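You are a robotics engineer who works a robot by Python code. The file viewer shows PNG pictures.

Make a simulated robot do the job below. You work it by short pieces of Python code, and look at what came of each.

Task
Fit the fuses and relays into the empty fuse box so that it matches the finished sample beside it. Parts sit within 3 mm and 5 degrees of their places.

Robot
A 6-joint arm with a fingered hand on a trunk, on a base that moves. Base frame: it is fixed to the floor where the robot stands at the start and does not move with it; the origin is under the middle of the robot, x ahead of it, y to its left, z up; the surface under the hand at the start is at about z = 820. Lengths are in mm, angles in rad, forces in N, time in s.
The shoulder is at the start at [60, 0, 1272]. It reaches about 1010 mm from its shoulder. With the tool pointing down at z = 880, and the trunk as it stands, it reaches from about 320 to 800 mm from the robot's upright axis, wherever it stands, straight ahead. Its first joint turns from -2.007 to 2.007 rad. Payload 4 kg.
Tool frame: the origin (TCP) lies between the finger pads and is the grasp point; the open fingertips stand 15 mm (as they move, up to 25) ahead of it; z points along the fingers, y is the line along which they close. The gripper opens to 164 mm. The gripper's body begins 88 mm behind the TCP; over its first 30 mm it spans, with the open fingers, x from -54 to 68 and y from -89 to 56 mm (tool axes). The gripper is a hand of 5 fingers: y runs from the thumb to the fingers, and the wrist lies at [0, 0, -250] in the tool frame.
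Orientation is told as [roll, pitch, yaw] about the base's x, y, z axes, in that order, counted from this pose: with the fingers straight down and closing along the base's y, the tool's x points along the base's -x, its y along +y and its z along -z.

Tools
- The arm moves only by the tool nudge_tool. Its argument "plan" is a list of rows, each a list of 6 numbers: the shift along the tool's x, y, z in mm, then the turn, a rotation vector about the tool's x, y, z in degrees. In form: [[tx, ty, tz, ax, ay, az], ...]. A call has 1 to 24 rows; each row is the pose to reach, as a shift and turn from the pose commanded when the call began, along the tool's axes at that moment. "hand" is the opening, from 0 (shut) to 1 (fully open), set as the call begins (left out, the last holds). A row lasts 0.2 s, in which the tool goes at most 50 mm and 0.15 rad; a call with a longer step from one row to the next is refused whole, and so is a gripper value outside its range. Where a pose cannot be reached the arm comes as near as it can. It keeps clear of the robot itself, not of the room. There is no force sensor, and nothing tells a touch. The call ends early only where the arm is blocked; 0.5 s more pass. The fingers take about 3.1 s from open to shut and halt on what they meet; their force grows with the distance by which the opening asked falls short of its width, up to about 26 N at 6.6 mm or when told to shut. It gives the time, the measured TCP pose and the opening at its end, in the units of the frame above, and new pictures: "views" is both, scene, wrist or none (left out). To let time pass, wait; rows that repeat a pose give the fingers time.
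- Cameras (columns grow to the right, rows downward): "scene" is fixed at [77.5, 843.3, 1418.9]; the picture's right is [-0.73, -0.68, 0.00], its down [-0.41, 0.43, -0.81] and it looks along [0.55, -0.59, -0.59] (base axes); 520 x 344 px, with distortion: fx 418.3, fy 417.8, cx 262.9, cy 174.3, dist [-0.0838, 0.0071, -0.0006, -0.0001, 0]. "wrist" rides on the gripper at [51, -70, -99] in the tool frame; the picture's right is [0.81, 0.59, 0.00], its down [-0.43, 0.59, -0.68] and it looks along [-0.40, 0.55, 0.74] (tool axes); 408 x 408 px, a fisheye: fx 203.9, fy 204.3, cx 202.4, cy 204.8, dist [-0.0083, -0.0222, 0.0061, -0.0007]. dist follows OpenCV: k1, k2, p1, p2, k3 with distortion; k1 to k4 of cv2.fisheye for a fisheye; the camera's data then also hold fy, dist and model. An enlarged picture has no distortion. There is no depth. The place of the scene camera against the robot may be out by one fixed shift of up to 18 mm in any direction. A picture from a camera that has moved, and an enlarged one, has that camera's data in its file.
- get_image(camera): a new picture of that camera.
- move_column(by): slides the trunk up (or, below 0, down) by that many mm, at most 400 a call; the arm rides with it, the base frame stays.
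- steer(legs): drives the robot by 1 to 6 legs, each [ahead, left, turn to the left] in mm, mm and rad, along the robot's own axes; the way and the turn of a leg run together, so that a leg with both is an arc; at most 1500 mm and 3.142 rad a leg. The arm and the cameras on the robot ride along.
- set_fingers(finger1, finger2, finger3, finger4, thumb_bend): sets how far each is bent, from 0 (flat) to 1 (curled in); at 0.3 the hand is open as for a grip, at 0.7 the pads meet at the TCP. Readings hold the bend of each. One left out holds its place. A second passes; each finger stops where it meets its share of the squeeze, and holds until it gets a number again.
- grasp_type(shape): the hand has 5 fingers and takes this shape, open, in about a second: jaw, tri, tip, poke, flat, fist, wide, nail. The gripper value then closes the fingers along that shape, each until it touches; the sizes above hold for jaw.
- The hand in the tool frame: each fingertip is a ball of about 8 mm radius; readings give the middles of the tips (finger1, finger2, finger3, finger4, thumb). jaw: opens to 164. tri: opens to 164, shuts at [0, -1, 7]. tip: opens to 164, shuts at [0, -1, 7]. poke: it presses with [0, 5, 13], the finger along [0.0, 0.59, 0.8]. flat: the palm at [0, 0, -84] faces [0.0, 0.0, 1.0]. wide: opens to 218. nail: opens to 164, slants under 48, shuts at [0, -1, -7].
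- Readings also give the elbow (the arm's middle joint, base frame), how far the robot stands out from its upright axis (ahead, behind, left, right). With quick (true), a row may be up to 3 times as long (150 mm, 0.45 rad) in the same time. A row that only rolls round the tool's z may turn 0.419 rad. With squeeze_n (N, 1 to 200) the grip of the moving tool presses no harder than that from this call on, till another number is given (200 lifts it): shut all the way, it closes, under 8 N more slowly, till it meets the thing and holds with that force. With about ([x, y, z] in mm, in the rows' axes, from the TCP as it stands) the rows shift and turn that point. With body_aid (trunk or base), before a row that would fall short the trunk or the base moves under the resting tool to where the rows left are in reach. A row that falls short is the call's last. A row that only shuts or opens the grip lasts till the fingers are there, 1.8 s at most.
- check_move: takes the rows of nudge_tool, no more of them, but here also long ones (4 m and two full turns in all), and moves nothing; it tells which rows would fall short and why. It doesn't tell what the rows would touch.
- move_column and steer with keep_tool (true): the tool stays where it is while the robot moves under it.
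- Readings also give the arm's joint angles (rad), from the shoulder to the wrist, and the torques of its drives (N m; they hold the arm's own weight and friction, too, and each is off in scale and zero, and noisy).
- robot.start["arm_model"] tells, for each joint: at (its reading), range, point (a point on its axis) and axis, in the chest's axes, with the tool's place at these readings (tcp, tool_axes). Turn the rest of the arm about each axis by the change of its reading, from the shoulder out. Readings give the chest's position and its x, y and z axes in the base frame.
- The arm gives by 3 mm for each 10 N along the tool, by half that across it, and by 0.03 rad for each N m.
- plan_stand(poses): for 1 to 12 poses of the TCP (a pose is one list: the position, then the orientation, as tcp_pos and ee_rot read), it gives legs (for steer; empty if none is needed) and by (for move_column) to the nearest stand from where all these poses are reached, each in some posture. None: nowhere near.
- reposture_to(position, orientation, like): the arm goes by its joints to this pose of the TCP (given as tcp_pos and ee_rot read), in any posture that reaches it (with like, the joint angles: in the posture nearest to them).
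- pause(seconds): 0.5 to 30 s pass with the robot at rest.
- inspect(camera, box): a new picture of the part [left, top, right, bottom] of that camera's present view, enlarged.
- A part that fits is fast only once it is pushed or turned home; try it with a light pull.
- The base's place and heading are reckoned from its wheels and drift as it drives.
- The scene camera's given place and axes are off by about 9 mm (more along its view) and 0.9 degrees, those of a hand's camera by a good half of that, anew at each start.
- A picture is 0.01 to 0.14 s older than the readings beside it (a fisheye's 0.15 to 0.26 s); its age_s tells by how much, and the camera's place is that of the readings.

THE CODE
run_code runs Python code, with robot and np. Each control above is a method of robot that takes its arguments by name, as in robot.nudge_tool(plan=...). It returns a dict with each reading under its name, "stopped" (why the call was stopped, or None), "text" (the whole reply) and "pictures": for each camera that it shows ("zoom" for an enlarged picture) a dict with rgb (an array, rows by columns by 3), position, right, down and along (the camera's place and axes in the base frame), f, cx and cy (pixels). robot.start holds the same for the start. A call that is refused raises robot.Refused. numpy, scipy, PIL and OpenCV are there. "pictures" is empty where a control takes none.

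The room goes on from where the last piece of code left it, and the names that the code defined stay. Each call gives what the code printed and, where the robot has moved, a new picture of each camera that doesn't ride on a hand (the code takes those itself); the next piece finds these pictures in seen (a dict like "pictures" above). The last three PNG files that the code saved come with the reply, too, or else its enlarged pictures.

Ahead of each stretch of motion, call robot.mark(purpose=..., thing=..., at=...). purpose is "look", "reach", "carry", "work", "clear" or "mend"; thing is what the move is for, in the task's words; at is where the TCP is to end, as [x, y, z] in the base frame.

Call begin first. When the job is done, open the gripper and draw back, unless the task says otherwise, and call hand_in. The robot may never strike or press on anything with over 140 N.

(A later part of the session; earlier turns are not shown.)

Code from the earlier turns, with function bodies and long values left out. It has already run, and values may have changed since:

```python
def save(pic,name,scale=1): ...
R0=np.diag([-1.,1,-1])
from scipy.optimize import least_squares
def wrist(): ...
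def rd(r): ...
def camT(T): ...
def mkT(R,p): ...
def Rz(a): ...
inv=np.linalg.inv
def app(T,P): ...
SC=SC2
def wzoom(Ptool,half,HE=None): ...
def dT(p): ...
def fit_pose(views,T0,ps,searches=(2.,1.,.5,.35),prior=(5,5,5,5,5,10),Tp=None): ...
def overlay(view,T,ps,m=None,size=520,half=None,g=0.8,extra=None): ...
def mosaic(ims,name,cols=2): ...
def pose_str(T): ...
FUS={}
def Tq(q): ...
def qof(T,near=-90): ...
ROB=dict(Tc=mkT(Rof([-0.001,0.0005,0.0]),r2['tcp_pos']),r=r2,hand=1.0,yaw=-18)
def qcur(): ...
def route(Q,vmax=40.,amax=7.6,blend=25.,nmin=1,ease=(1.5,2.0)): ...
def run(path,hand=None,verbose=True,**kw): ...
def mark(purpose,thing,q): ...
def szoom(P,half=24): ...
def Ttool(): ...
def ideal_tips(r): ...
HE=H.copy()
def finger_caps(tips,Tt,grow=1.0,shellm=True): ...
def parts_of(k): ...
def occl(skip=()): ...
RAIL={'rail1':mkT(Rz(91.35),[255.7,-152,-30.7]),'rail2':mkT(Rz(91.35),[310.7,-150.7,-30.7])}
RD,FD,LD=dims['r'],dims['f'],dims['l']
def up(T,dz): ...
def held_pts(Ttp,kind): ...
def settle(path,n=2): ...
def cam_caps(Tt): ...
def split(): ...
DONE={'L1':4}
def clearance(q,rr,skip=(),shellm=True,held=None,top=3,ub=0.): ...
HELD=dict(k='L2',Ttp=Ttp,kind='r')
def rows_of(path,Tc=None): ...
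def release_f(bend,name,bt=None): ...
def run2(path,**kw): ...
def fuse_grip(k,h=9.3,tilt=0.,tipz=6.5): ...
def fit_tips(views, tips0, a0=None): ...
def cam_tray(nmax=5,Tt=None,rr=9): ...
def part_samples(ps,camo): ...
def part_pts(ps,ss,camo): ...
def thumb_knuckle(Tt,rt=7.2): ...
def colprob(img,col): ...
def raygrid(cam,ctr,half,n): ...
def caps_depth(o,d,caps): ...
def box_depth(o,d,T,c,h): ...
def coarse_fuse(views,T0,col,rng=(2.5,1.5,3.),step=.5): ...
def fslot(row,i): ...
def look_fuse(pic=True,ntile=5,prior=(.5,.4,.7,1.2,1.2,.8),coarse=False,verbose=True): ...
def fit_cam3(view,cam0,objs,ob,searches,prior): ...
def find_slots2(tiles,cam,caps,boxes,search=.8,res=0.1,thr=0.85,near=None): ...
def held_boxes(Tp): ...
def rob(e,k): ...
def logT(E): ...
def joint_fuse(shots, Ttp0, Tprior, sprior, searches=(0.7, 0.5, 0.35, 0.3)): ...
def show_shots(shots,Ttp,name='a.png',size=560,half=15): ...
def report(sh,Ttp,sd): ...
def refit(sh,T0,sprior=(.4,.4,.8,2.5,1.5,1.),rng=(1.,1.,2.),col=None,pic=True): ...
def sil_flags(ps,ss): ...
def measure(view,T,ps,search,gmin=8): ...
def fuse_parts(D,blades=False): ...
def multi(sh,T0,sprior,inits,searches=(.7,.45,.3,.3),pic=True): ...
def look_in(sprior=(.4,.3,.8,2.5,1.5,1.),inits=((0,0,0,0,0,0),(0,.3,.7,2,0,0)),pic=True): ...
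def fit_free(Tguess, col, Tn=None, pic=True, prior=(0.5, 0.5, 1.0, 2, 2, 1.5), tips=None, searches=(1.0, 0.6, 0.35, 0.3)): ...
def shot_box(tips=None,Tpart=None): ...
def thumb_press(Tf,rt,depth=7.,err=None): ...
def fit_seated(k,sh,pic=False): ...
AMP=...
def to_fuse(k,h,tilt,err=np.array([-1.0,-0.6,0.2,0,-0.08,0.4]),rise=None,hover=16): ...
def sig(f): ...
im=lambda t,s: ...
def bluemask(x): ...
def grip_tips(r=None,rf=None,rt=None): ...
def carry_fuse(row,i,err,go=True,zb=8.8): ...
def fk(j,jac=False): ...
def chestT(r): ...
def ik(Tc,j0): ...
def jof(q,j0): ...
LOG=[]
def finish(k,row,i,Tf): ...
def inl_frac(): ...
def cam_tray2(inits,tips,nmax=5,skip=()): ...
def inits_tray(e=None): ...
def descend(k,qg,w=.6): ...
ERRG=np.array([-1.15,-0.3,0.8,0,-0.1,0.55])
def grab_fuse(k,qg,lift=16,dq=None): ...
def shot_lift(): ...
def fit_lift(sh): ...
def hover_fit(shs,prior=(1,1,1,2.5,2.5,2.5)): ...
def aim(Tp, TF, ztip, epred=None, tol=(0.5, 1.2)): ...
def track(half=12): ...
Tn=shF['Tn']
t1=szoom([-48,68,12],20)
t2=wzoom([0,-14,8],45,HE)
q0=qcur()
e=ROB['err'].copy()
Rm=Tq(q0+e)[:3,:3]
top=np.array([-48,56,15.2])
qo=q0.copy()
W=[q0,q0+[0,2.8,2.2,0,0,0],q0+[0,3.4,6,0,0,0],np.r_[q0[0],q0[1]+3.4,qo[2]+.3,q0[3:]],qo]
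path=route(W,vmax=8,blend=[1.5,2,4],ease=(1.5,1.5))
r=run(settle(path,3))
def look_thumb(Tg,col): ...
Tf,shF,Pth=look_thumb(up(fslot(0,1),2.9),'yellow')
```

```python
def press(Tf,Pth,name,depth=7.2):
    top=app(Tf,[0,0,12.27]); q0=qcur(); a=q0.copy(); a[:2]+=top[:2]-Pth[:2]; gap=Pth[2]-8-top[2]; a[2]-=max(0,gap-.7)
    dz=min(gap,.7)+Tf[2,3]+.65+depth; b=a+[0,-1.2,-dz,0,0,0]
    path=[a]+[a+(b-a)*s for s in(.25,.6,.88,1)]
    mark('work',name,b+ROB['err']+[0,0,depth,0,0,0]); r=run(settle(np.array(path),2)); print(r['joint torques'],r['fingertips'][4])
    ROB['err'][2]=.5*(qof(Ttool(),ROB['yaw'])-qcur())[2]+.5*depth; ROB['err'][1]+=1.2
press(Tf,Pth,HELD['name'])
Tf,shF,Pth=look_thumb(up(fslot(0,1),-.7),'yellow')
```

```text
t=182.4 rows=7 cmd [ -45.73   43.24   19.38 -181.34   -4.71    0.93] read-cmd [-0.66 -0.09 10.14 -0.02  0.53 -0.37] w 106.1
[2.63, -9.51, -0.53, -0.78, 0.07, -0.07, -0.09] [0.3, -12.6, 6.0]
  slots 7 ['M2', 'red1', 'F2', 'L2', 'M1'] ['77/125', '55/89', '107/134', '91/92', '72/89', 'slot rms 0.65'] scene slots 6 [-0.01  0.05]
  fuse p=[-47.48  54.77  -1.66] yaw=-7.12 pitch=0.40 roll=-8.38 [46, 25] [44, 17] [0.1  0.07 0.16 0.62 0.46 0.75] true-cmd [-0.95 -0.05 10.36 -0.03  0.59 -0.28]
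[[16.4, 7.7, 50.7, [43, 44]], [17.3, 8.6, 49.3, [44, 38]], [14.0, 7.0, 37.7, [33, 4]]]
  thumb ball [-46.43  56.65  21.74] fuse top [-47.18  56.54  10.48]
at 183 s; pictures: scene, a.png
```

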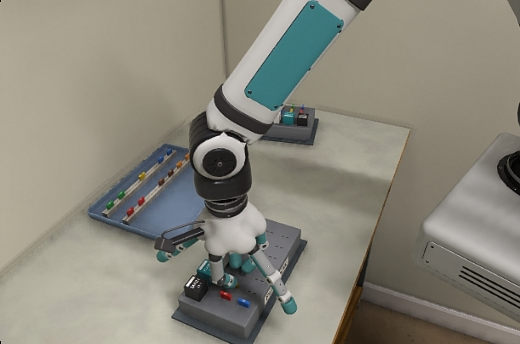

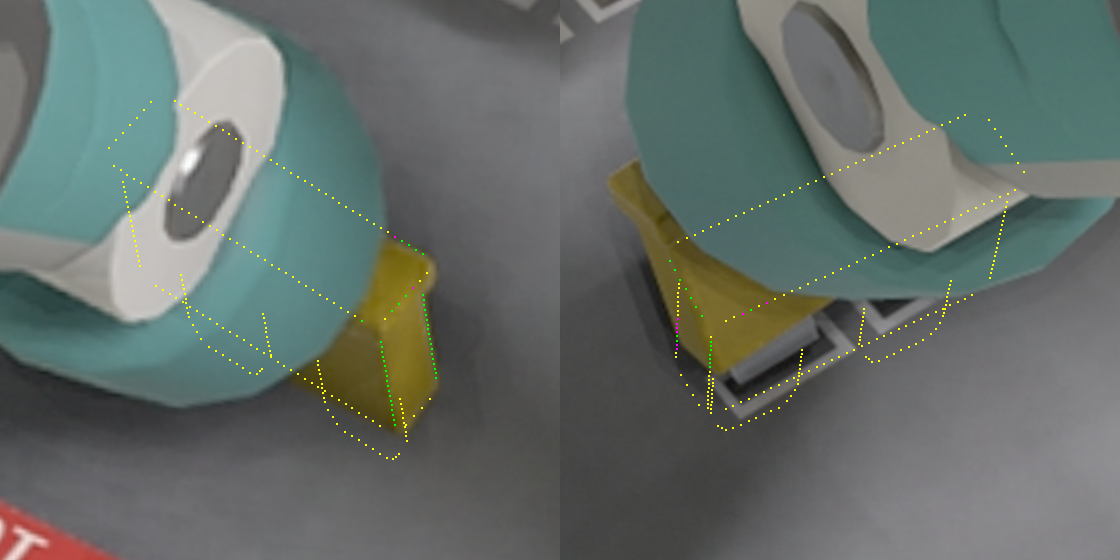

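```python
def fit_multi(sh,col,guesses,prior=(1,1,1.5,6,6,3)):
    ps=fuse_parts(FD,True)[:2]; ps[0]['col']=col; res=[]
    for g in guesses:
        T,inf=fit_pose([sh['vs'],sh['vw']],g,ps,searches=(1.2,.8,.5,.3),prior=prior); res.append((sum(inf['inl']),T,inf))
    res.sort(key=lambda x:-x[0])
    for n,T,inf in res[:4]: print('  ',n,pose_str(T),inf['n'],inf['inl'])
    n,T,inf=res[0]; pb=fuse_parts(FD,True)
    mosaic([overlay(sh['vs'],T,ps,inf['ms'][0],size=600,half=15,g=.65),overlay(sh['vw'],T,ps,inf['ms'][1],size=600,half=15,g=.65)],'a.png'); return T
G=[up(fslot(0,1),z-3)@dT(np.array([0,0,0,ro,pi,0.]))@mkT(np.eye(3),[0,0,3]) for z in(1.5,2.5) for pi in(5,10,15) for ro in(-5,0,5)]
Tf=fit_multi(shF,'yellow',G)
```

```text
68 p=[-46.82  55.5    5.09] yaw=2.39 pitch=4.68 roll=12.06 [16, 56] [14, 54]
   66 p=[-46.84  55.49   5.06] yaw=2.28 pitch=4.75 roll=12.07 [13, 56] [11, 55]
   62 p=[-46.63  55.83   5.65] yaw=2.15 pitch=4.86 roll=11.47 [10, 55] [8, 54]
   59 p=[-46.71  55.72   5.4 ] yaw=1.65 pitch=4.95 roll=11.42 [8, 57] [4, 55]
at 183 s; pictures: a.png
```

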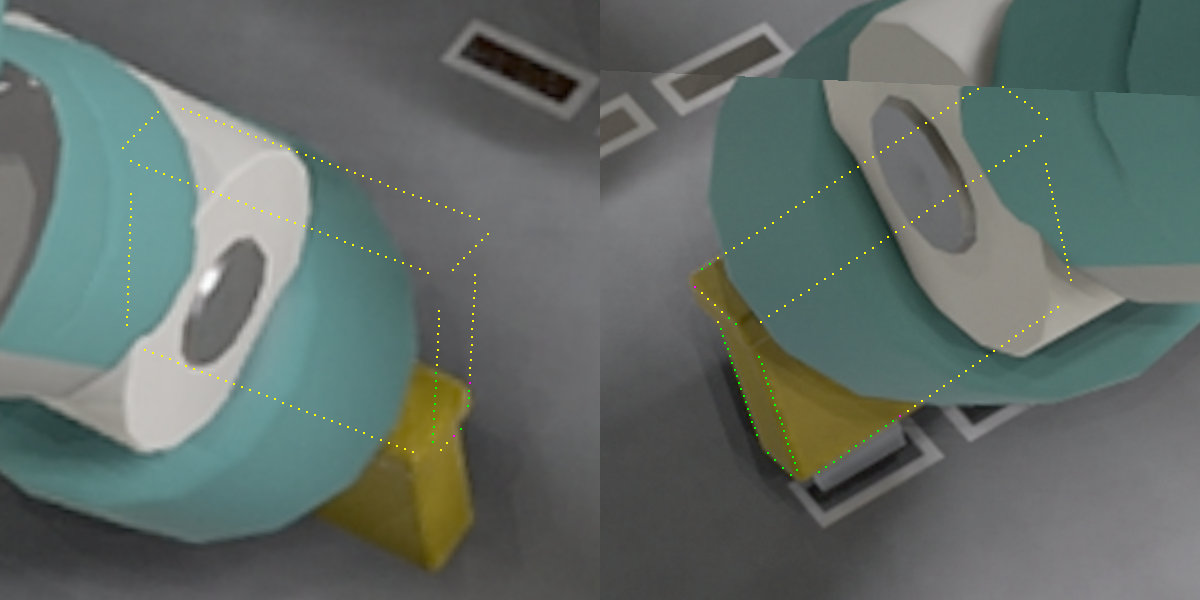

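```python
r=robot.get_image(camera='wrist'); print(r['text'][:600])
ROB['err'][2]=7.5
Tf,shF,Pth=look_thumb(up(fslot(0,1),-.7),'yellow')
```

```text
taken
  slots 7 ['M2', 'red1', 'F2', 'L2', 'M1'] ['88/125', '62/89', '105/134', '92/92', '67/89', 'slot rms 0.63'] scene slots 6 [-0.01  0.05]
  fuse p=[-48.1   56.03  -1.52] yaw=-4.80 pitch=7.77 roll=-0.28 [51, 17] [48, 14] [0.11 0.13 0.08 1.01 0.91 0.71] true-cmd [-0.93 -0.03 10.41 -0.03  0.6  -0.3 ]
[[16.4, 7.8, 49.4, [43, 44]], [17.2, 8.7, 49.7, [43, 39]], [14.0, 7.0, 38.0, [33, 4]]]
  thumb ball [-46.4   56.67  21.8 ] fuse top [-46.45  55.95  10.64]
at 183 s; pictures: a.png
```

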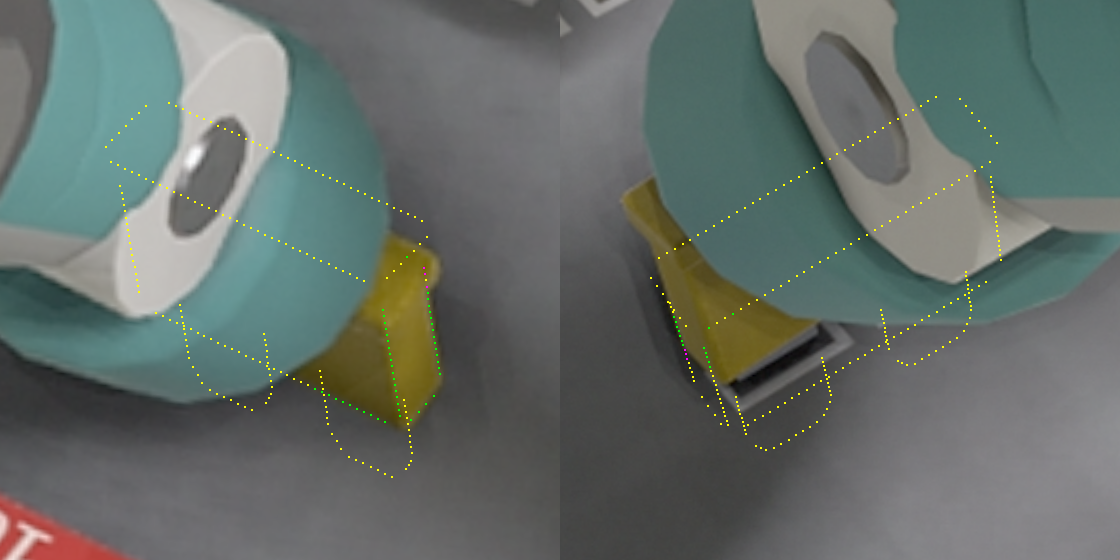

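```python
r=robot.pause(seconds=.5); ROB['r']=rd(r); print(np.round(qof(Ttool(),ROB['yaw'])-qcur(),2),r['joint torques'],r['fingertips'][4])
ROB['err'][2]=(qof(Ttool(),ROB['yaw'])-qcur())[2]
Tf,shF,Pth=look_thumb(up(fslot(0,1),-.7),'yellow')
```

```text
[-0.85  3.23  6.54  0.1   0.64 -0.27] [7.44, -13.71, -0.4, -0.73, -1.16, 0.88, 0.02] [0.3, -7.7, 6.8]
  slots 5 ['M2', 'red1', 'F2', 'L2', 'M1'] ['68/129', '59/89', '109/131', '116/117', '73/89', 'slot rms 0.16'] scene slots 6 [-0.01  0.05]
  fuse p=[-47.86  55.24  -0.78] yaw=1.09 pitch=-0.72 roll=16.81 [83, 61] [79, 55] [0.04 0.05 0.04 0.5  0.29 0.41] true-cmd [-1.53  2.5   8.15  0.01  0.69 -0.24]
[[16.7, 7.4, 48.9, [43, 39]], [15.9, 6.8, 50.0, [44, 42]], [9.6, 7.9, 36.8, [30, 31]]]
  thumb ball [-47.13  54.76  18.97] fuse top [-47.94  51.68  10.97]
at 183 s; pictures: scene, a.png
```

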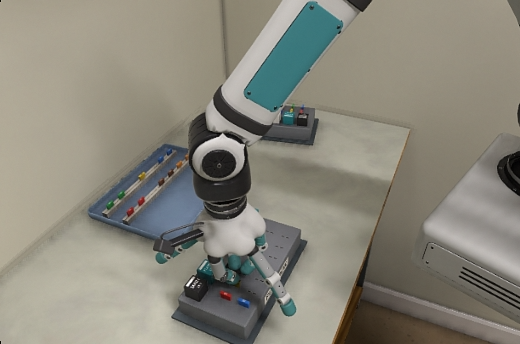

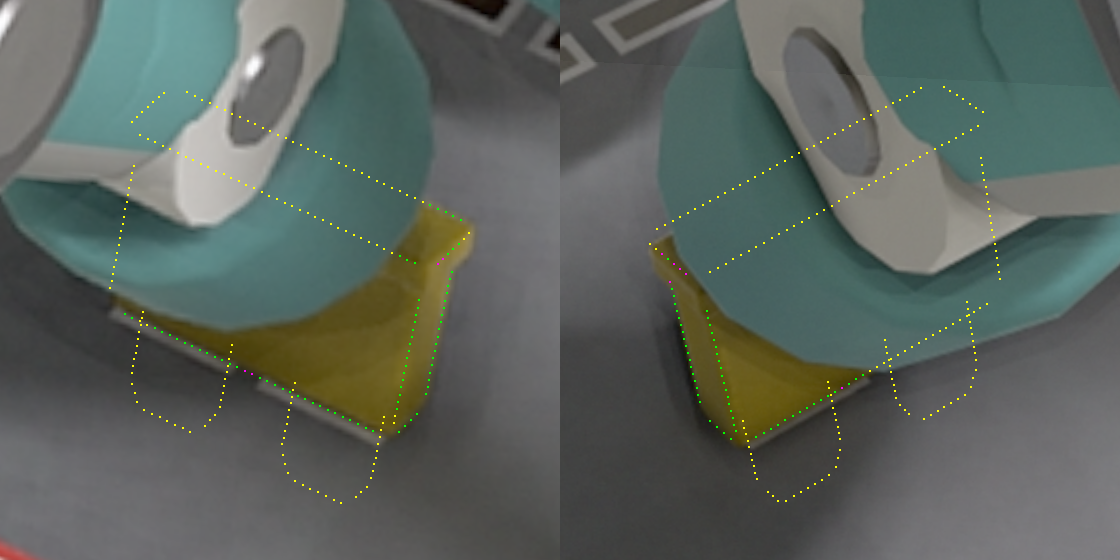

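```python
q0=qcur(); a=q0+[0,2.5,8,0,0,0]; b=q0+[0,3,14,0,0,0]; mark('clear',HELD['name'],b)
r=run(settle(np.array([q0+[0,1.5,4,0,0,0],a,b]),3)); print(r['joint torques'],r['fingertips'][4])
ROB['err']=np.array([-1.7,-.8,.6,0,.1,0])
Tf,shF,Pth=look_thumb(up(fslot(0,1),-.7),'yellow')
```

```text
t=184.5 rows=6 cmd [ -45.73   46.24   33.38 -181.34   -4.71    0.93] read-cmd [-1.79 -0.73  1.04  0.   -0.03  0.15] w 105.8
[1.52, -24.83, -0.8, -9.54, 0.2, 0.2, -0.07] [0.3, -12.3, 6.8]
  slots 5 ['M2', 'red1', 'F2', 'L2', 'M1'] ['75/127', '61/89', '99/133', '119/119', '68/89', 'slot rms 0.29'] scene slots 6 [-0.    0.05]
  fuse p=[-47.88  55.9   -0.65] yaw=0.14 pitch=-0.24 roll=-0.38 [106, 97] [106, 93] [0.03 0.03 0.04 0.14 0.26 0.18] true-cmd [-2.12 -1.62  0.76 -0.   -0.01  0.05]
[[17.0, 7.0, 49.4, [42, 43]], [16.1, 6.2, 50.0, [45, 42]], [12.0, 7.1, 33.1, [31, 32]]]
  thumb ball [-47.7   55.99  26.07] fuse top [-47.93  55.98  11.62]
at 185 s; pictures: scene, a.png
```

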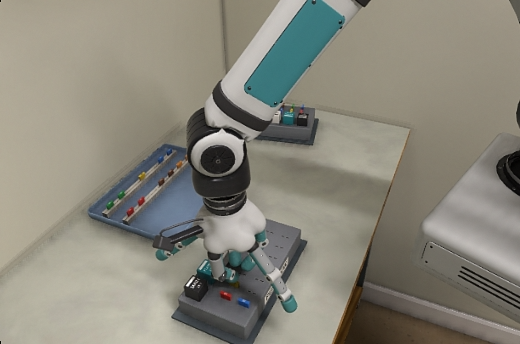

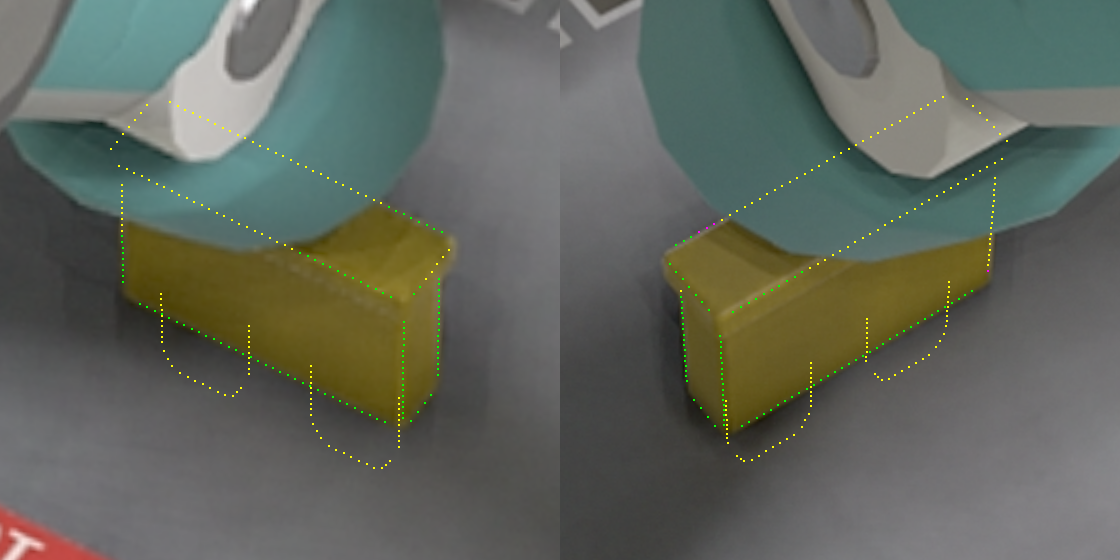

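```python
def check_scene(k):
    T=FUS[k]; Tt=Tq(qcur()+ROB['err']); caps=finger_caps(ideal_tips(ROB['r']),Tt)+cam_caps(Tt)
    vs=dict(cam=SC,tiles=[szoom(app(T,[0,0,6]),20)],caps=caps,boxes=occl((k,))); ps=parts_of(k)
    Ts,inf=fit_pose([vs],T,ps,searches=(1.2,.6),prior=(2,2,.02,1,1,2)); d=Ts[:3,3]-T[:3,3]
    ok=np.linalg.norm(d)<.7 and inf['inl'][0]>.6*inf['n'][0] and inf['n'][0]>25; print('  ',k,'in place' if ok else 'CHECK',np.round(d,2),inf['n'],inf['inl']); return ok
def to_grip(k,h,tilt,err,dx=-.5):
    assert check_scene(k)
    qg=fuse_grip(k,h,tilt,7.2); qg[0]+=dx; q0=qcur(); qc=qg-err; qh=qc+[0,0,15,0,0,0]; W=[q0]; bl=[]
    if q0[2]<50: a=q0.copy(); a[2]=56; W.append(a); bl.append(14)
    f=(60-q0[0])/(qh[0]-q0[0]); m=q0+(qh-q0)*f; m[2]=56; b=qh+[-45,0,30,-4,0,0]; b[1]=q0[1]+(qh[1]-q0[1])*.93
    W+=[m,b,qh+[0,0,5,0,0,0],qh]; bl+=[50,30,3]
    p=route(W,vmax=44,amax=8.3,blend=bl,ease=(1.8,2.2)); path=settle(np.vstack([p,[qc+[0,0,z,0,0,0] for z in(8,2.5,0)]]),2)
    dense=np.vstack([path[j]+(path[j+1]-path[j])*s for j in range(len(p)-1) for s in(0,.5)])
    cl=sorted([clearance(q,17,top=1,ub=.08)[0] for q in dense[2:]]); tx=robot.check_move(plan=rows_of(path[:24]))['text'].split('\n')[0]; print(len(path),cl[:2],clearance(qg,16,ub=.08),tx)
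    assert cl[0][0]>1.5 and tx.startswith('every')
    mark('reach',AMP[k[:-1]],qg); r=run2(path,hand=(16.5-8)/82); print('  ',r['fingertips'],r['joint angles'])
    Tn=cam_tray2(inits_tray(err),ideal_tips(ROB['r'])); LOG.append(('gripT',qcur(),ROB['err'].copy())); ok=check_scene(k)
    d=qof(Tn,ROB['yaw'])-qg; print('  off the planned grip',np.round(d,2)); save(szoom(app(FUS[k],[0,0,10]),18),'a.png',1); return qg,d
finish('yellow2',0,1,Tf)
qg,d=to_grip('green1',12.6,5.,ERRG)
```

```text
t=185.4 rows=3 cmd [ -45.73   46.24   52.   -181.34   -4.71    0.93] read-cmd [-0.75 -0.43  0.22 -0.   -0.03  0.04] w 105.8
   green1 in place [-0.09 -0.12 -0.  ] [91] [88]
19 [(10.7, 'F2'), (11.3, 'F2')] [(3.1, 'green1'), (4.9, 'rail2'), (11.1, 'brown1')] every row is in reach
t=190.1 rows=19 cmd [310.48 -74.66 -11.56 -88.57   0.22  -5.55] read-cmd [-3.08 -0.08  0.53  0.3  -0.02  0.33] w 18.0
   [[110.9, -36.0, -8.9], [10.1, 13.3, 5.3], [-9.6, 14.3, 6.3], [-113.3, -36.5, -10.6], [0.4, -17.3, 7.3]] [-0.438, 1.377, 0.0, 0.504, -0.007, 1.166, 0.099]
   ['red3', 'red2', 'green2', 'brown2', 'brown1'] ['65/73', '87/88', '63/75', '79/89', '74/89', '180/180', '64/66'] 0.93 1 true-cmd [-0.52 -0.33 -0.07  0.27  0.03  0.74]
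   green1 in place [-0.03 -0.14  0.  ] [72] [67]
  off the planned grip [ 0.63 -0.03 -0.87  0.27  0.13  0.19]
at 190 s; pictures: scene, a.png
```

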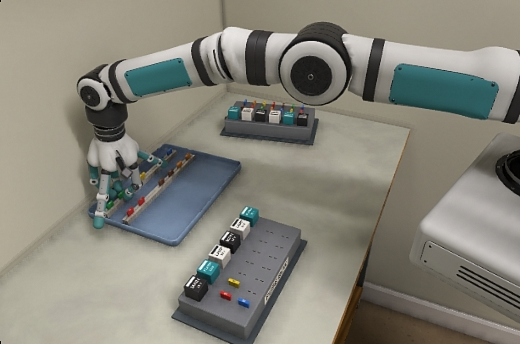

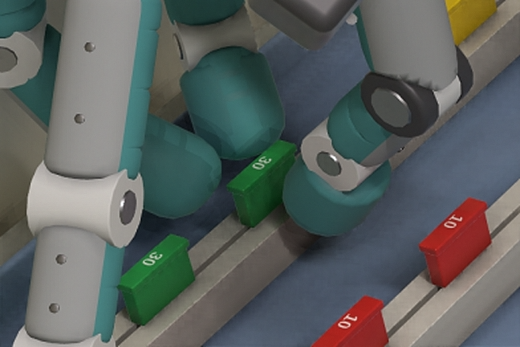

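```python
TTP_HI=mkT(R0,[0,0,0])@np.eye(4)
def grab_fuse(k,qg,d,lift=17):
    dq=np.zeros(6); dq[:3]=-.8*d[:3]*(abs(d[:3])>.45); qc=qcur()+dq
    r=run([qc]*(3 if dq.any() else 1),hand=0.0); print('  ',r['fingertips'][1:3],r['fingertips'][4],r['bend'])
    r=robot.set_fingers(finger1=0,finger4=0); ROB['r']=rd(r); er=qof(Ttool(),ROB['yaw'])-qc; print('  ',r['fingertips'][1:3],r['fingertips'][4],r['bend'],'read-cmd',np.round(er,2),r['joint torques'])
    Ttp=inv(Tq(qg))@FUS[k]; Ttp[:3,3]=[-.3,-2.3,23.]
    HELD.clear(); HELD.update(k=k,Ttp=Ttp,kind='f',name=AMP[k[:-1]],T0=FUS[k].copy(),qg=qg.copy()); del FUS[k]
    mark('carry',HELD['name'],qg+[0,0,lift,0,0,0])
    r=run(settle(route([qc,qc+[0,0,lift,0,0,0]],vmax=8,ease=(1.5,1.5)),2)); print('  ',r['fingertips'][1:3],r['fingertips'][4],r['bend'])
grab_fuse('green1',qg,d)
shL=shot_lift(); Tp=fit_lift(shL)
```

```text
t=192.0 rows=3 cmd [309.98 -74.66 -10.86 -88.57   0.22  -5.55] read-cmd [-0.73 -0.57  3.03  0.3  -0.02  0.33] w 4.0
   [[6.2, 4.6, 6.1], [-5.9, 4.7, 5.8]] [-0.9, -3.1, 2.1] [0.11, 0.7, 0.7, 0.13, 0.71]
   [[6.2, 4.6, 6.1], [-5.9, 4.7, 5.8]] [0.2, -1.9, 1.7] [0.0, 0.7, 0.7, 0.0, 0.67] read-cmd [-0.51 -0.54  3.03  0.3  -0.01  0.22] [1.9, -36.2, -0.61, -11.1, 0.22, 0.38, -0.15]
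t=194.7 rows=6 cmd [309.98 -74.66   6.14 -88.57   0.22  -5.55] read-cmd [-2.38 -0.77  2.03  0.3  -0.02  0.33] w 102.3
   [[6.2, 4.6, 6.1], [-5.9, 4.7, 5.8]] [0.2, -1.9, 1.7] [0.0, 0.7, 0.7, 0.0, 0.67]
   ['red3', 'red2', 'green2', 'brown2', 'brown1'] ['68/72', '85/88', '74/74', '78/88', '76/89', '238/238', '84/87'] 0.96 1 true-cmd [-0.44 -0.52  0.51  0.21  0.05  0.75]
  coarse p=[309.17 -75.44 -16.47] yaw=91.64 pitch=-0.14 roll=0.20 p=[307.42 -74.13 -22.16] yaw=91.64 pitch=-0.14 roll=0.20
  tries [(np.float64(-13.4), [307.06, -73.84, -23.76]), (np.float64(-15.7), [307.57, -74.28, -24.18]), (np.float64(-22.7), [305.96, -72.8, -21.11]), (np.float64(-25.0), [305.99, -72.8, -21.13]), (np.float64(-27.2), [305.9, -72.81, -21.12])]
  in hand p=[ -1.44  -4.6  -29.86] yaw=179.26 pitch=1.09 roll=6.23 [0.15 0.26 0.39 0.65 0.46 0.33] 50/54 33/40
  part p=[307.06 -73.84 -23.76] yaw=90.82 pitch=0.89 roll=1.45 tips [[306.83, -69.19, -30.33], [306.97, -78.69, -30.18]] true-cmd [-0.78 -0.62  0.25  0.21  0.04  0.77]
at 195 s; pictures: scene, a.png
```

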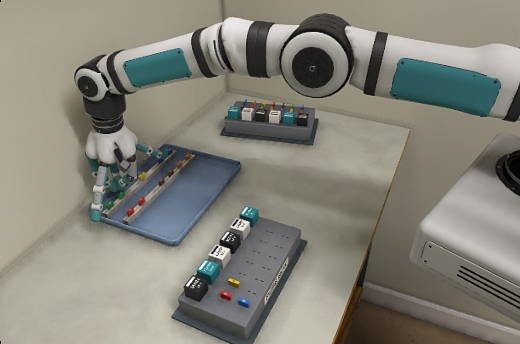

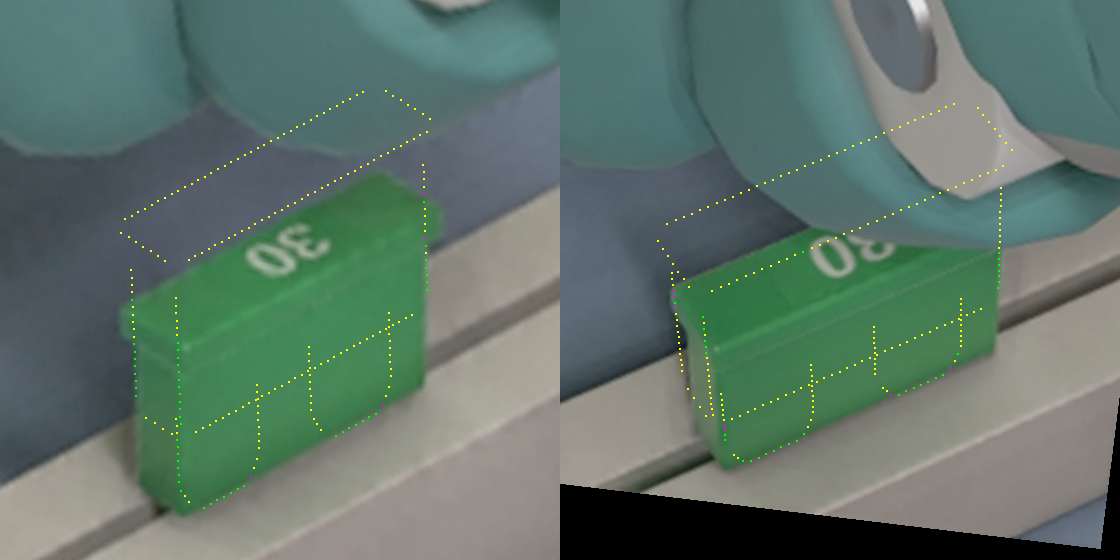

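```python
FUS['green1']=HELD['T0'].copy(); HELD.clear()
print(check_scene('green1'))
qg=fuse_grip('green1',9.6,5.,7.2); q0=qcur(); qc=qg-np.array([-.8,-.4,.5,0,0,0]); qc[3:]=q0[3:]; print(np.round(qc-q0,2))
mark('mend',AMP['green'],qg)
path=np.array([q0+(qc-q0)*s for s in(0.03,.12,.3,.6,.88,1,1)]); r=run(path,hand=(16.5-8)/82); print(r['fingertips'],r['bend'])
Tn=cam_tray2(inits_tray(np.array([-.8,-.4,.5,.2,0,.7])),ideal_tips(ROB['r'])); LOG.append(('gripT',qcur(),ROB['err'].copy())); ok=check_scene('green1')
d=qof(Tn,ROB['yaw'])-qg; print('  off the planned grip',np.round(d,2)); save(szoom(app(FUS['green1'],[0,0,10]),18),'a.png',1)
```

```text
green1 CHECK [-0.7  -0.15 -0.  ] [90] [86]
False
[  0.65   0.1  -20.4    0.     0.     0.  ]
t=196.7 rows=7 cmd [310.63 -74.56 -14.26 -88.57   0.22  -5.55] read-cmd [-0.98 -0.38  0.63  0.24  0.09  0.51] w 16.5
[[112.7, -37.3, -10.5], [9.0, 13.0, 6.9], [-10.1, 13.0, 7.3], [-110.4, -36.8, -8.6], [-0.2, -15.9, 5.8]] [0.0, 0.66, 0.66, 0.0, 0.66]
   ['red3', 'red2', 'green2', 'brown2', 'brown1'] ['66/73', '85/88', '64/75', '78/89', '79/90', '186/186', '63/65'] 0.93 1 true-cmd [-0.8  -0.57  1.71  0.22  0.02  0.81]
   green1 in place [-0.57 -0.18  0.  ] [62] [56]
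  off the planned grip [ 0.   -0.17  1.21  0.22  0.12  0.26]
at 197 s; pictures: scene, a.png
```

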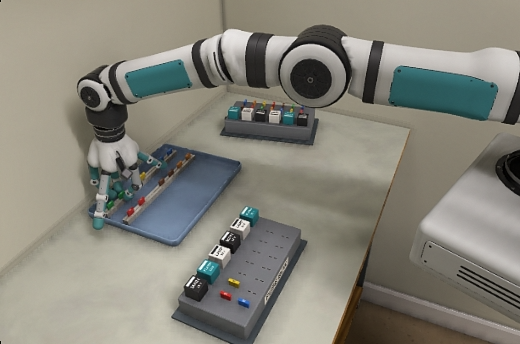

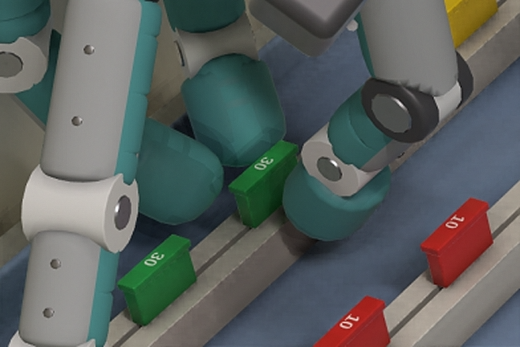

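```python
def grab_fuse(k,qg,d,lift=15):
    dq=np.zeros(6); dq[:3]=-.8*d[:3]*(abs(d[:3])>.45); qc=qcur()+dq
    r=run([qc]*(3 if dq.any() else 1),hand=0.0); print('  ',r['fingertips'][1:3],r['fingertips'][4],r['bend'])
    r=robot.set_fingers(finger1=0,finger4=0); ROB['r']=rd(r); er=qof(Ttool(),ROB['yaw'])-qc; print('  ',r['fingertips'][1:3],r['fingertips'][4],r['bend'],'read-cmd',np.round(er,2),r['joint torques'])
    Ttp=inv(Tq(qg))@FUS[k]; Ttp[:3,3]=[-.2,-1.2,12.8]
    HELD.clear(); HELD.update(k=k,Ttp=Ttp,kind='f',name=AMP[k[:-1]],T0=FUS[k].copy(),qg=qg.copy()); del FUS[k]
    mark('carry',HELD['name'],qg+[0,0,lift,0,0,0])
    r=run(settle(route([qc,qc+[0,0,lift,0,0,0]],vmax=8,ease=(1.5,1.5)),2)); print('  ',r['fingertips'][1:3],r['fingertips'][4],r['bend'])
def fit_lift(sh):
    Tp=sh['Tn']@HELD['Ttp']; Tc_=coarse_fuse([sh['vs'],sh['vw']],Tp,HELD['k'][:-1],rng=(2.,1.5,3.)); print('  coarse',pose_str(Tp),pose_str(Tc_))
    T0=inv(sh['Tn'])@Tc_; D=logT(inv(HELD['Ttp'])@T0)
    return multi(sh,HELD['Ttp'],[1.,.7,1.2,3,3,3],(D,D+[0,0,0,3,0,0],D+[0,0,0,-3,0,0],(0,0,0,0,0,0)),searches=(1.,.7,.45,.3,.3))
d[0]+=.5
grab_fuse('green1',qg,d)
shL=shot_lift(); Tp=fit_lift(shL)
```

```text
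t=197.8 rows=3 cmd [310.23 -74.56 -15.23 -88.57   0.22  -5.55] read-cmd [-1.81  0.02  0.69  0.3   0.04  0.28] w 0.0
   [[5.9, 5.9, 7.9], [-6.3, 6.2, 7.5]] [-0.3, -8.9, 6.0] [0.0, 0.68, 0.68, 0.05, 0.69]
   [[6.3, 7.3, 7.0], [-5.3, 7.0, 7.1]] [0.2, -5.9, 4.1] [0.06, 0.69, 0.69, 0.09, 0.68] read-cmd [-2.03 -0.02  0.69  0.35  0.16  0.45] [2.05, -40.27, -0.5, -13.85, 0.2, -0.08, -0.13]
t=200.1 rows=6 cmd [310.23 -74.56  -0.23 -88.57   0.22  -5.55] read-cmd [-1.76  0.84 -0.11  0.35  0.04  0.39] w 100.8
   [[6.3, 7.3, 7.0], [-5.3, 7.0, 7.1]] [0.2, -5.9, 4.1] [0.06, 0.69, 0.69, 0.09, 0.68]
   ['red3', 'red2', 'green2', 'brown2', 'brown1'] ['25/46', '26/64', '37/74', '30/57', '16/63', '32/68', '55/57'] 0.52 4 true-cmd [-0.57  0.07  2.38  0.15  0.46  1.55]
  coarse p=[309.36 -74.57 -10.7 ] yaw=91.60 pitch=-0.57 roll=0.99 p=[311.07 -75.86 -12.1 ] yaw=91.60 pitch=-0.57 roll=0.99
  tries [(np.float64(19.4), [309.06, -75.79, -12.64]), (np.float64(11.4), [309.32, -76.07, -11.05]), (np.float64(10.2), [309.6, -75.77, -11.0]), (np.float64(9.3), [309.85, -76.42, -11.53])]
  in hand p=[  1.4   -1.28 -14.37] yaw=177.37 pitch=0.89 roll=12.09 [0.21 0.44 0.39 0.6  0.63 1.91] 38/38 7/11
  part p=[309.06 -75.79 -12.64] yaw=88.92 pitch=0.14 roll=8.12 tips [[308.23, -71.04, -19.08], [308.06, -80.54, -19.06]] true-cmd [-0.93  0.04  2.03  0.15  0.46  1.56]
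at 200 s; pictures: scene, a.png
```

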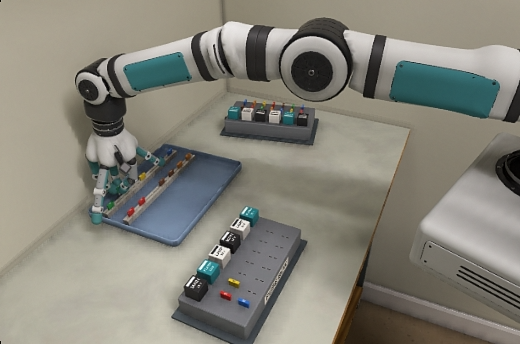

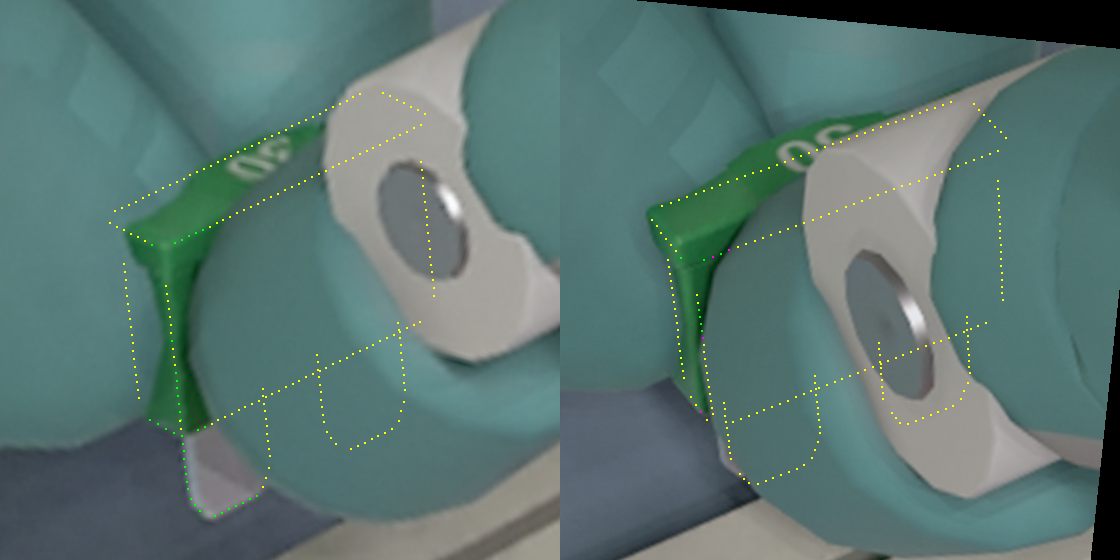

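```python
LOG.pop(); T0=HELD['Ttp'].copy(); T0[:3,3]=[-.2,-1.5,13.]; HELD['Ttp']=T0
shL=shot_lift(); Tp=fit_lift(shL)
```

```text
['red3', 'red2', 'green2', 'brown2', 'brown1'] ['25/46', '28/62', '37/74', '31/58', '21/59', '26/64', '54/57'] 0.53 4 true-cmd [-0.59  0.1   2.46  0.15  0.43  1.6 ]
  coarse p=[309.04 -74.55 -10.84] yaw=88.91 pitch=0.16 roll=8.15 p=[310.5  -76.28 -12.41] yaw=88.91 pitch=0.16 roll=8.15
  tries [(np.float64(24.7), [308.4, -75.23, -12.08]), (np.float64(23.7), [308.24, -75.01, -11.82]), (np.float64(23.7), [308.33, -75.11, -11.99]), (np.float64(12.9), [309.41, -75.66, -12.5])]
  in hand p=[  0.8   -1.95 -13.98] yaw=177.69 pitch=0.03 roll=12.06 [0.28 0.45 0.38 0.65 0.6  1.9 ] 40/40 10/11
  part p=[308.4  -75.23 -12.08] yaw=89.29 pitch=-0.68 roll=8.12 tips [[307.54, -70.39, -18.45], [307.43, -79.89, -18.57]] true-cmd [-0.86  0.02  2.24  0.15  0.43  1.6 ]
at 200 s; pictures: a.png
```

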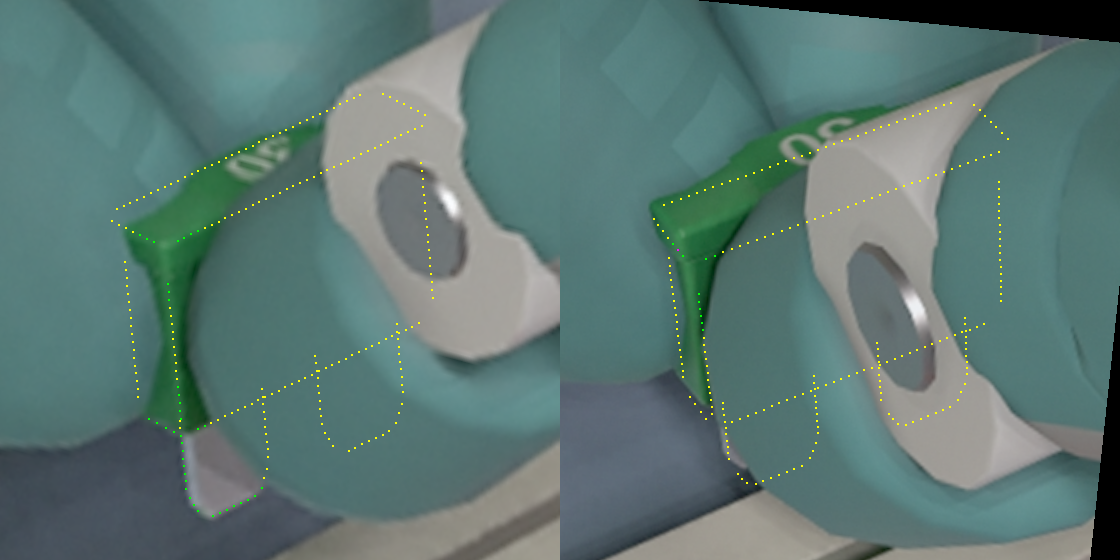

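```python
for k in ['red2','red3','green2','brown1','brown2','orange1','yellow1','blue1','blue2']: check_scene(k)
Tt=Tq(qcur()+np.array([-.8,-.5,.8,.2,0,.75])); cam=camT(Tt@HE); ims=[]
for k in ['red3','red2','green2','brown2']:
    c=app(FUS[k],[0,0,6]); t=wzoom(app(inv(Tt),c),36,HE); v=dict(cam=cam,tiles=[t],fmax=1224,caps=[])
    ims.append(overlay(v,FUS[k],parts_of(k),None,size=400,half=20))
mosaic(ims,'a.png',2)
```

```text
red2 CHECK [-1.42 -0.17  0.  ] [90] [87]
   red3 CHECK [-1.53 -0.33 -0.  ] [90] [88]
   green2 CHECK [-1.59 -0.1   0.  ] [90] [87]
   brown1 CHECK [-1.01 -0.25 -0.  ] [91] [86]
   brown2 CHECK [-1.13 -0.21 -0.  ] [90] [84]
   orange1 CHECK [-0.86 -0.04 -0.  ] [91] [87]
   yellow1 CHECK [-1.04 -0.2   0.  ] [70] [68]
   blue1 CHECK [-0.94  0.26 -0.  ] [91] [82]
   blue2 CHECK [-0.84 -0.03 -0.  ] [13] [13]
at 200 s; pictures: a.png
```

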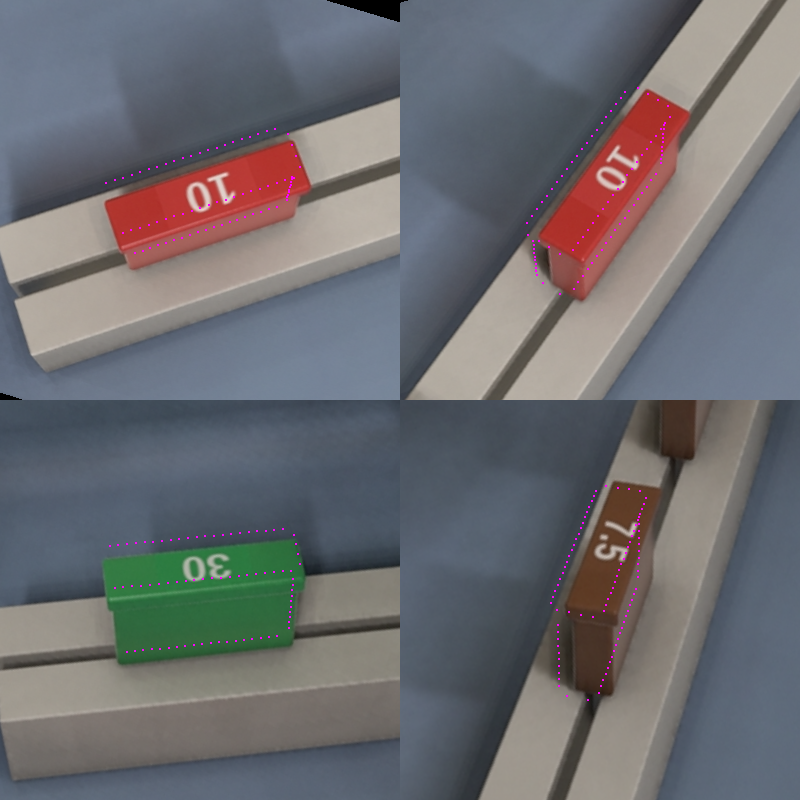

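```python
def update_tray(bias=(-.03,-.1),thr=.25):
    Tt=Tq(qcur()+ROB['err']); caps=finger_caps(ideal_tips(ROB['r']),Tt)+cam_caps(Tt); P=[];D=[]; ks=[k for k in FUS if k not in DONE]
    for k in ks:
        T=FUS[k]; vs=dict(cam=SC,tiles=[szoom(app(T,[0,0,6]),20)],caps=caps,boxes=occl((k,)))
        Ts,inf=fit_pose([vs],T,parts_of(k),searches=(2.,1.2,.6),prior=(2,2,.02,.5,.5,1))
        if inf['inl'][0]>45: P.append(T[:2,3]); D.append(Ts[:2,3]-T[:2,3]-bias)
    if not P: print('  tray not seen'); return
    P=np.array(P); D=np.array(D); c=P.mean(0)
    f=lambda x:np.r_[(D-x[:2]-np.radians(x[2])*np.c_[-(P-c)[:,1],(P-c)[:,0]]).ravel()/.12,x[2]/.3]
    so=least_squares(f,np.zeros(3),loss='soft_l1'); x=so.x; print('  tray shift',np.round(x,2),len(P),'max res %.2f'%(abs(so.fun[:-1]).max()*.12))
    if max(np.hypot(*x[:2]),abs(x[2])*2)>thr:
        M=mkT(np.eye(3),np.r_[c+x[:2],0])@mkT(Rz(x[2]),[0,0,0])@mkT(np.eye(3),np.r_[-c,0])
        for k in ks: FUS[k]=M@FUS[k]
        for k in RAIL: RAIL[k]=M@RAIL[k]
    return x
update_tray(); update_tray()
LOG.pop(); T0=HELD['Ttp'].copy(); T0[:3,3]=[-.2,-1.5,13.]; HELD['Ttp']=T0
shL=shot_lift(); Tp=fit_lift(shL)
```

```text
tray shift [-1.14 -0.02  0.17] 9 max res 0.26
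  tray shift [ 0.01 -0.01  0.01] 9 max res 0.17
   ['red3', 'red2', 'green2', 'brown2', 'brown1'] ['70/72', '84/88', '73/74', '79/89', '78/89', '237/237', '66/66'] 0.96 1 true-cmd [-0.55 -0.39  0.15  0.21  0.05  0.77]
  coarse p=[309.28 -75.13 -13.15] yaw=89.34 pitch=-0.30 roll=7.28 p=[310.86 -76.49 -14.07] yaw=89.34 pitch=-0.30 roll=7.28
  tries [(np.float64(30.8), [308.79, -75.92, -12.58]), (np.float64(29.4), [309.13, -75.84, -12.6]), (np.float64(29.0), [309.15, -75.88, -12.63]), (np.float64(26.8), [309.16, -75.9, -12.65])]
  in hand p=[  0.8   -1.83 -12.42] yaw=175.30 pitch=0.57 roll=13.15 [0.16 0.43 0.33 0.56 0.48 1.06] 37/38 25/27
  part p=[308.79 -75.92 -12.58] yaw=86.93 pitch=0.05 roll=8.39 tips [[308.1, -71.13, -19.02], [307.59, -80.62, -19.01]] true-cmd [-0.67 -0.56  0.18  0.22  0.04  0.77]
at 200 s; pictures: a.png
```

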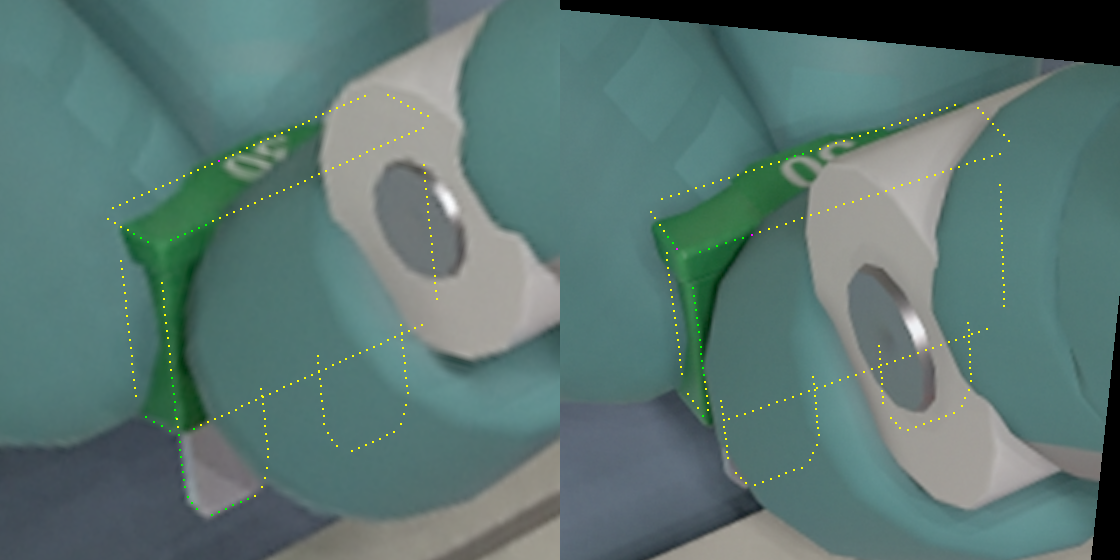

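```python
def slotT(row,i,roll=0.): return fslot(row,i)@dT(np.array([0,0,0,roll,0,0.]))
def carry_fuse(TF,err,go=True,ztip=2.6):
    Ttp=HELD['Ttp']; q0=qcur(); qh=qof(TF@mkT(np.eye(3),[0,0,6.5+ztip])@inv(Ttp),-180)-err; H=max(57,25+10+6.5+Ttp[2,3])
    a=q0.copy(); a[2]=max(q0[2]+14,14); a[3]-=2
    if a[0]>290: a[0]-=14
    f=(q0[0]-75)/(q0[0]-qh[0]); m=q0+(qh-q0)*f; m[2]=H; b=np.r_[qh[:2],H,qh[3:]]
    path=settle(route([q0,a,m,b,qh],vmax=42,amax=8.3,blend=[8,60,22],ease=(1.5,2.8)),4)
    dense=np.vstack([path[j]+(path[j+1]-path[j])*s for j in range(len(path)-4) for s in(0,.5)]); ub=max(ROB['r']['bend'][0],ROB['r']['bend'][3],.03)
    cl=[clearance(q+err,8.5,held=held_pts(Ttp,'f'),top=2,ub=ub) for q in dense]; cl=[[x for x in c if x[1]!='box'][0] for c in cl]
    qe=qh+err-[0,0,ztip+3.7,0,0,0]; tx=robot.check_move(plan=rows_of(path[:24]))['text'].split('\n')[0]
    print(len(path),np.round(qh,1),sorted(cl[1:])[:2],'entered',clearance(qe,8.5,ub=ub),clearance(qe,8.5,ub=ub,shellm=False),tx)
    assert min(c[0] for c in cl[1:])>2.5 and tx.startswith('every')
    if not go: return
    mark('carry',HELD['name'],qe); r=run2(path); print(r['bend'],r['fingertips'],r['joint angles'])
    ROB['err']=.4*(qof(Ttool(),ROB['yaw'])-qcur())+.6*err
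shL=HELD['sh']; TF=slotT(0,4,3.)
ERRH=np.array([-2.6,-.9,.9,0,0,.1])
carry_fuse(TF,ERRH)
Tp,shB=hover_fit([shL],prior=(1,1,1.2,2.5,2.5,2.5)); show_shots([shL,shB],HELD['Ttp'])
```

```text
18 [ -44.6  -27.1   20.7 -175.3  -10.1   -0.7] [(6.9, 'L1'), (6.9, 'L1')] entered [(-3.1, 'box'), (5.4, 'L1'), (11.3, 'M1')] [(-1.1, 'box'), (5.4, 'L1'), (12.2, 'M1')] every row is in reach
t=204.2 rows=18 cmd [ -44.58  -27.12   20.73 -175.25  -10.15   -0.67] read-cmd [-3.72 -1.44  0.99  0.03 -0.16  0.04] w 100.8
[0.06, 0.69, 0.69, 0.09, 0.68] [[110.9, -35.6, -10.4], [6.3, 7.3, 7.0], [-5.3, 7.0, 7.1], [-107.9, -34.7, -7.3], [0.2, -5.9, 4.1]] [-0.738, 0.494, 0.0, 2.082, -0.279, 0.646, 2.143]
  slots 1 ['yellow2', 'L2', 'F2', 'blue3', 'M1', 'red1'] ['68/85', '154/154', '86/103', '44/87', '87/120', '45/85', 'slot rms 0.04'] scene slots 7 [0.05 0.  ]
  in hand p=[  0.16  -3.11 -10.77] yaw=174.39 pitch=0.75 roll=14.37 [0.06 0.1  0.07 0.46 0.36 0.57] 33/36 20/38
  part p=[-47.09 -27.39  11.07] yaw=-0.93 pitch=-0.03 roll=4.24 tips [[-42.33, -26.98, 4.59], [-51.83, -26.83, 4.59]] true-cmd [-2.21 -1.41  1.48 -0.01  0.02  0.06]
  others ['38/43 28/43']
at 204 s; pictures: scene, a.png
```

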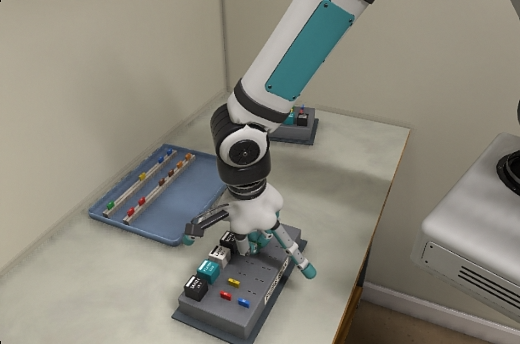

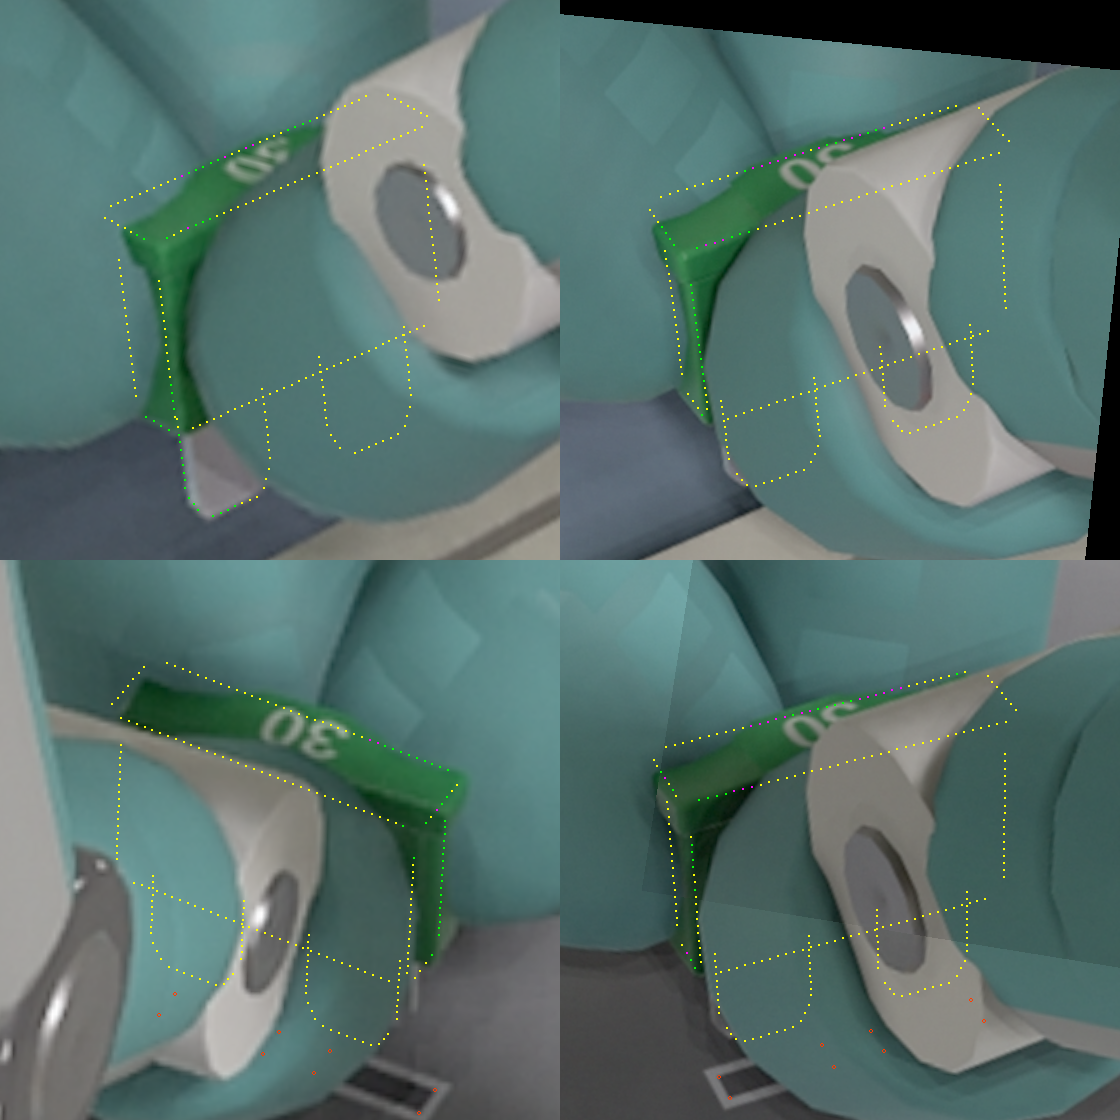

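```python
save(wrist(),'w.png',2)
```

```text
at 204 s; pictures: w.png
```

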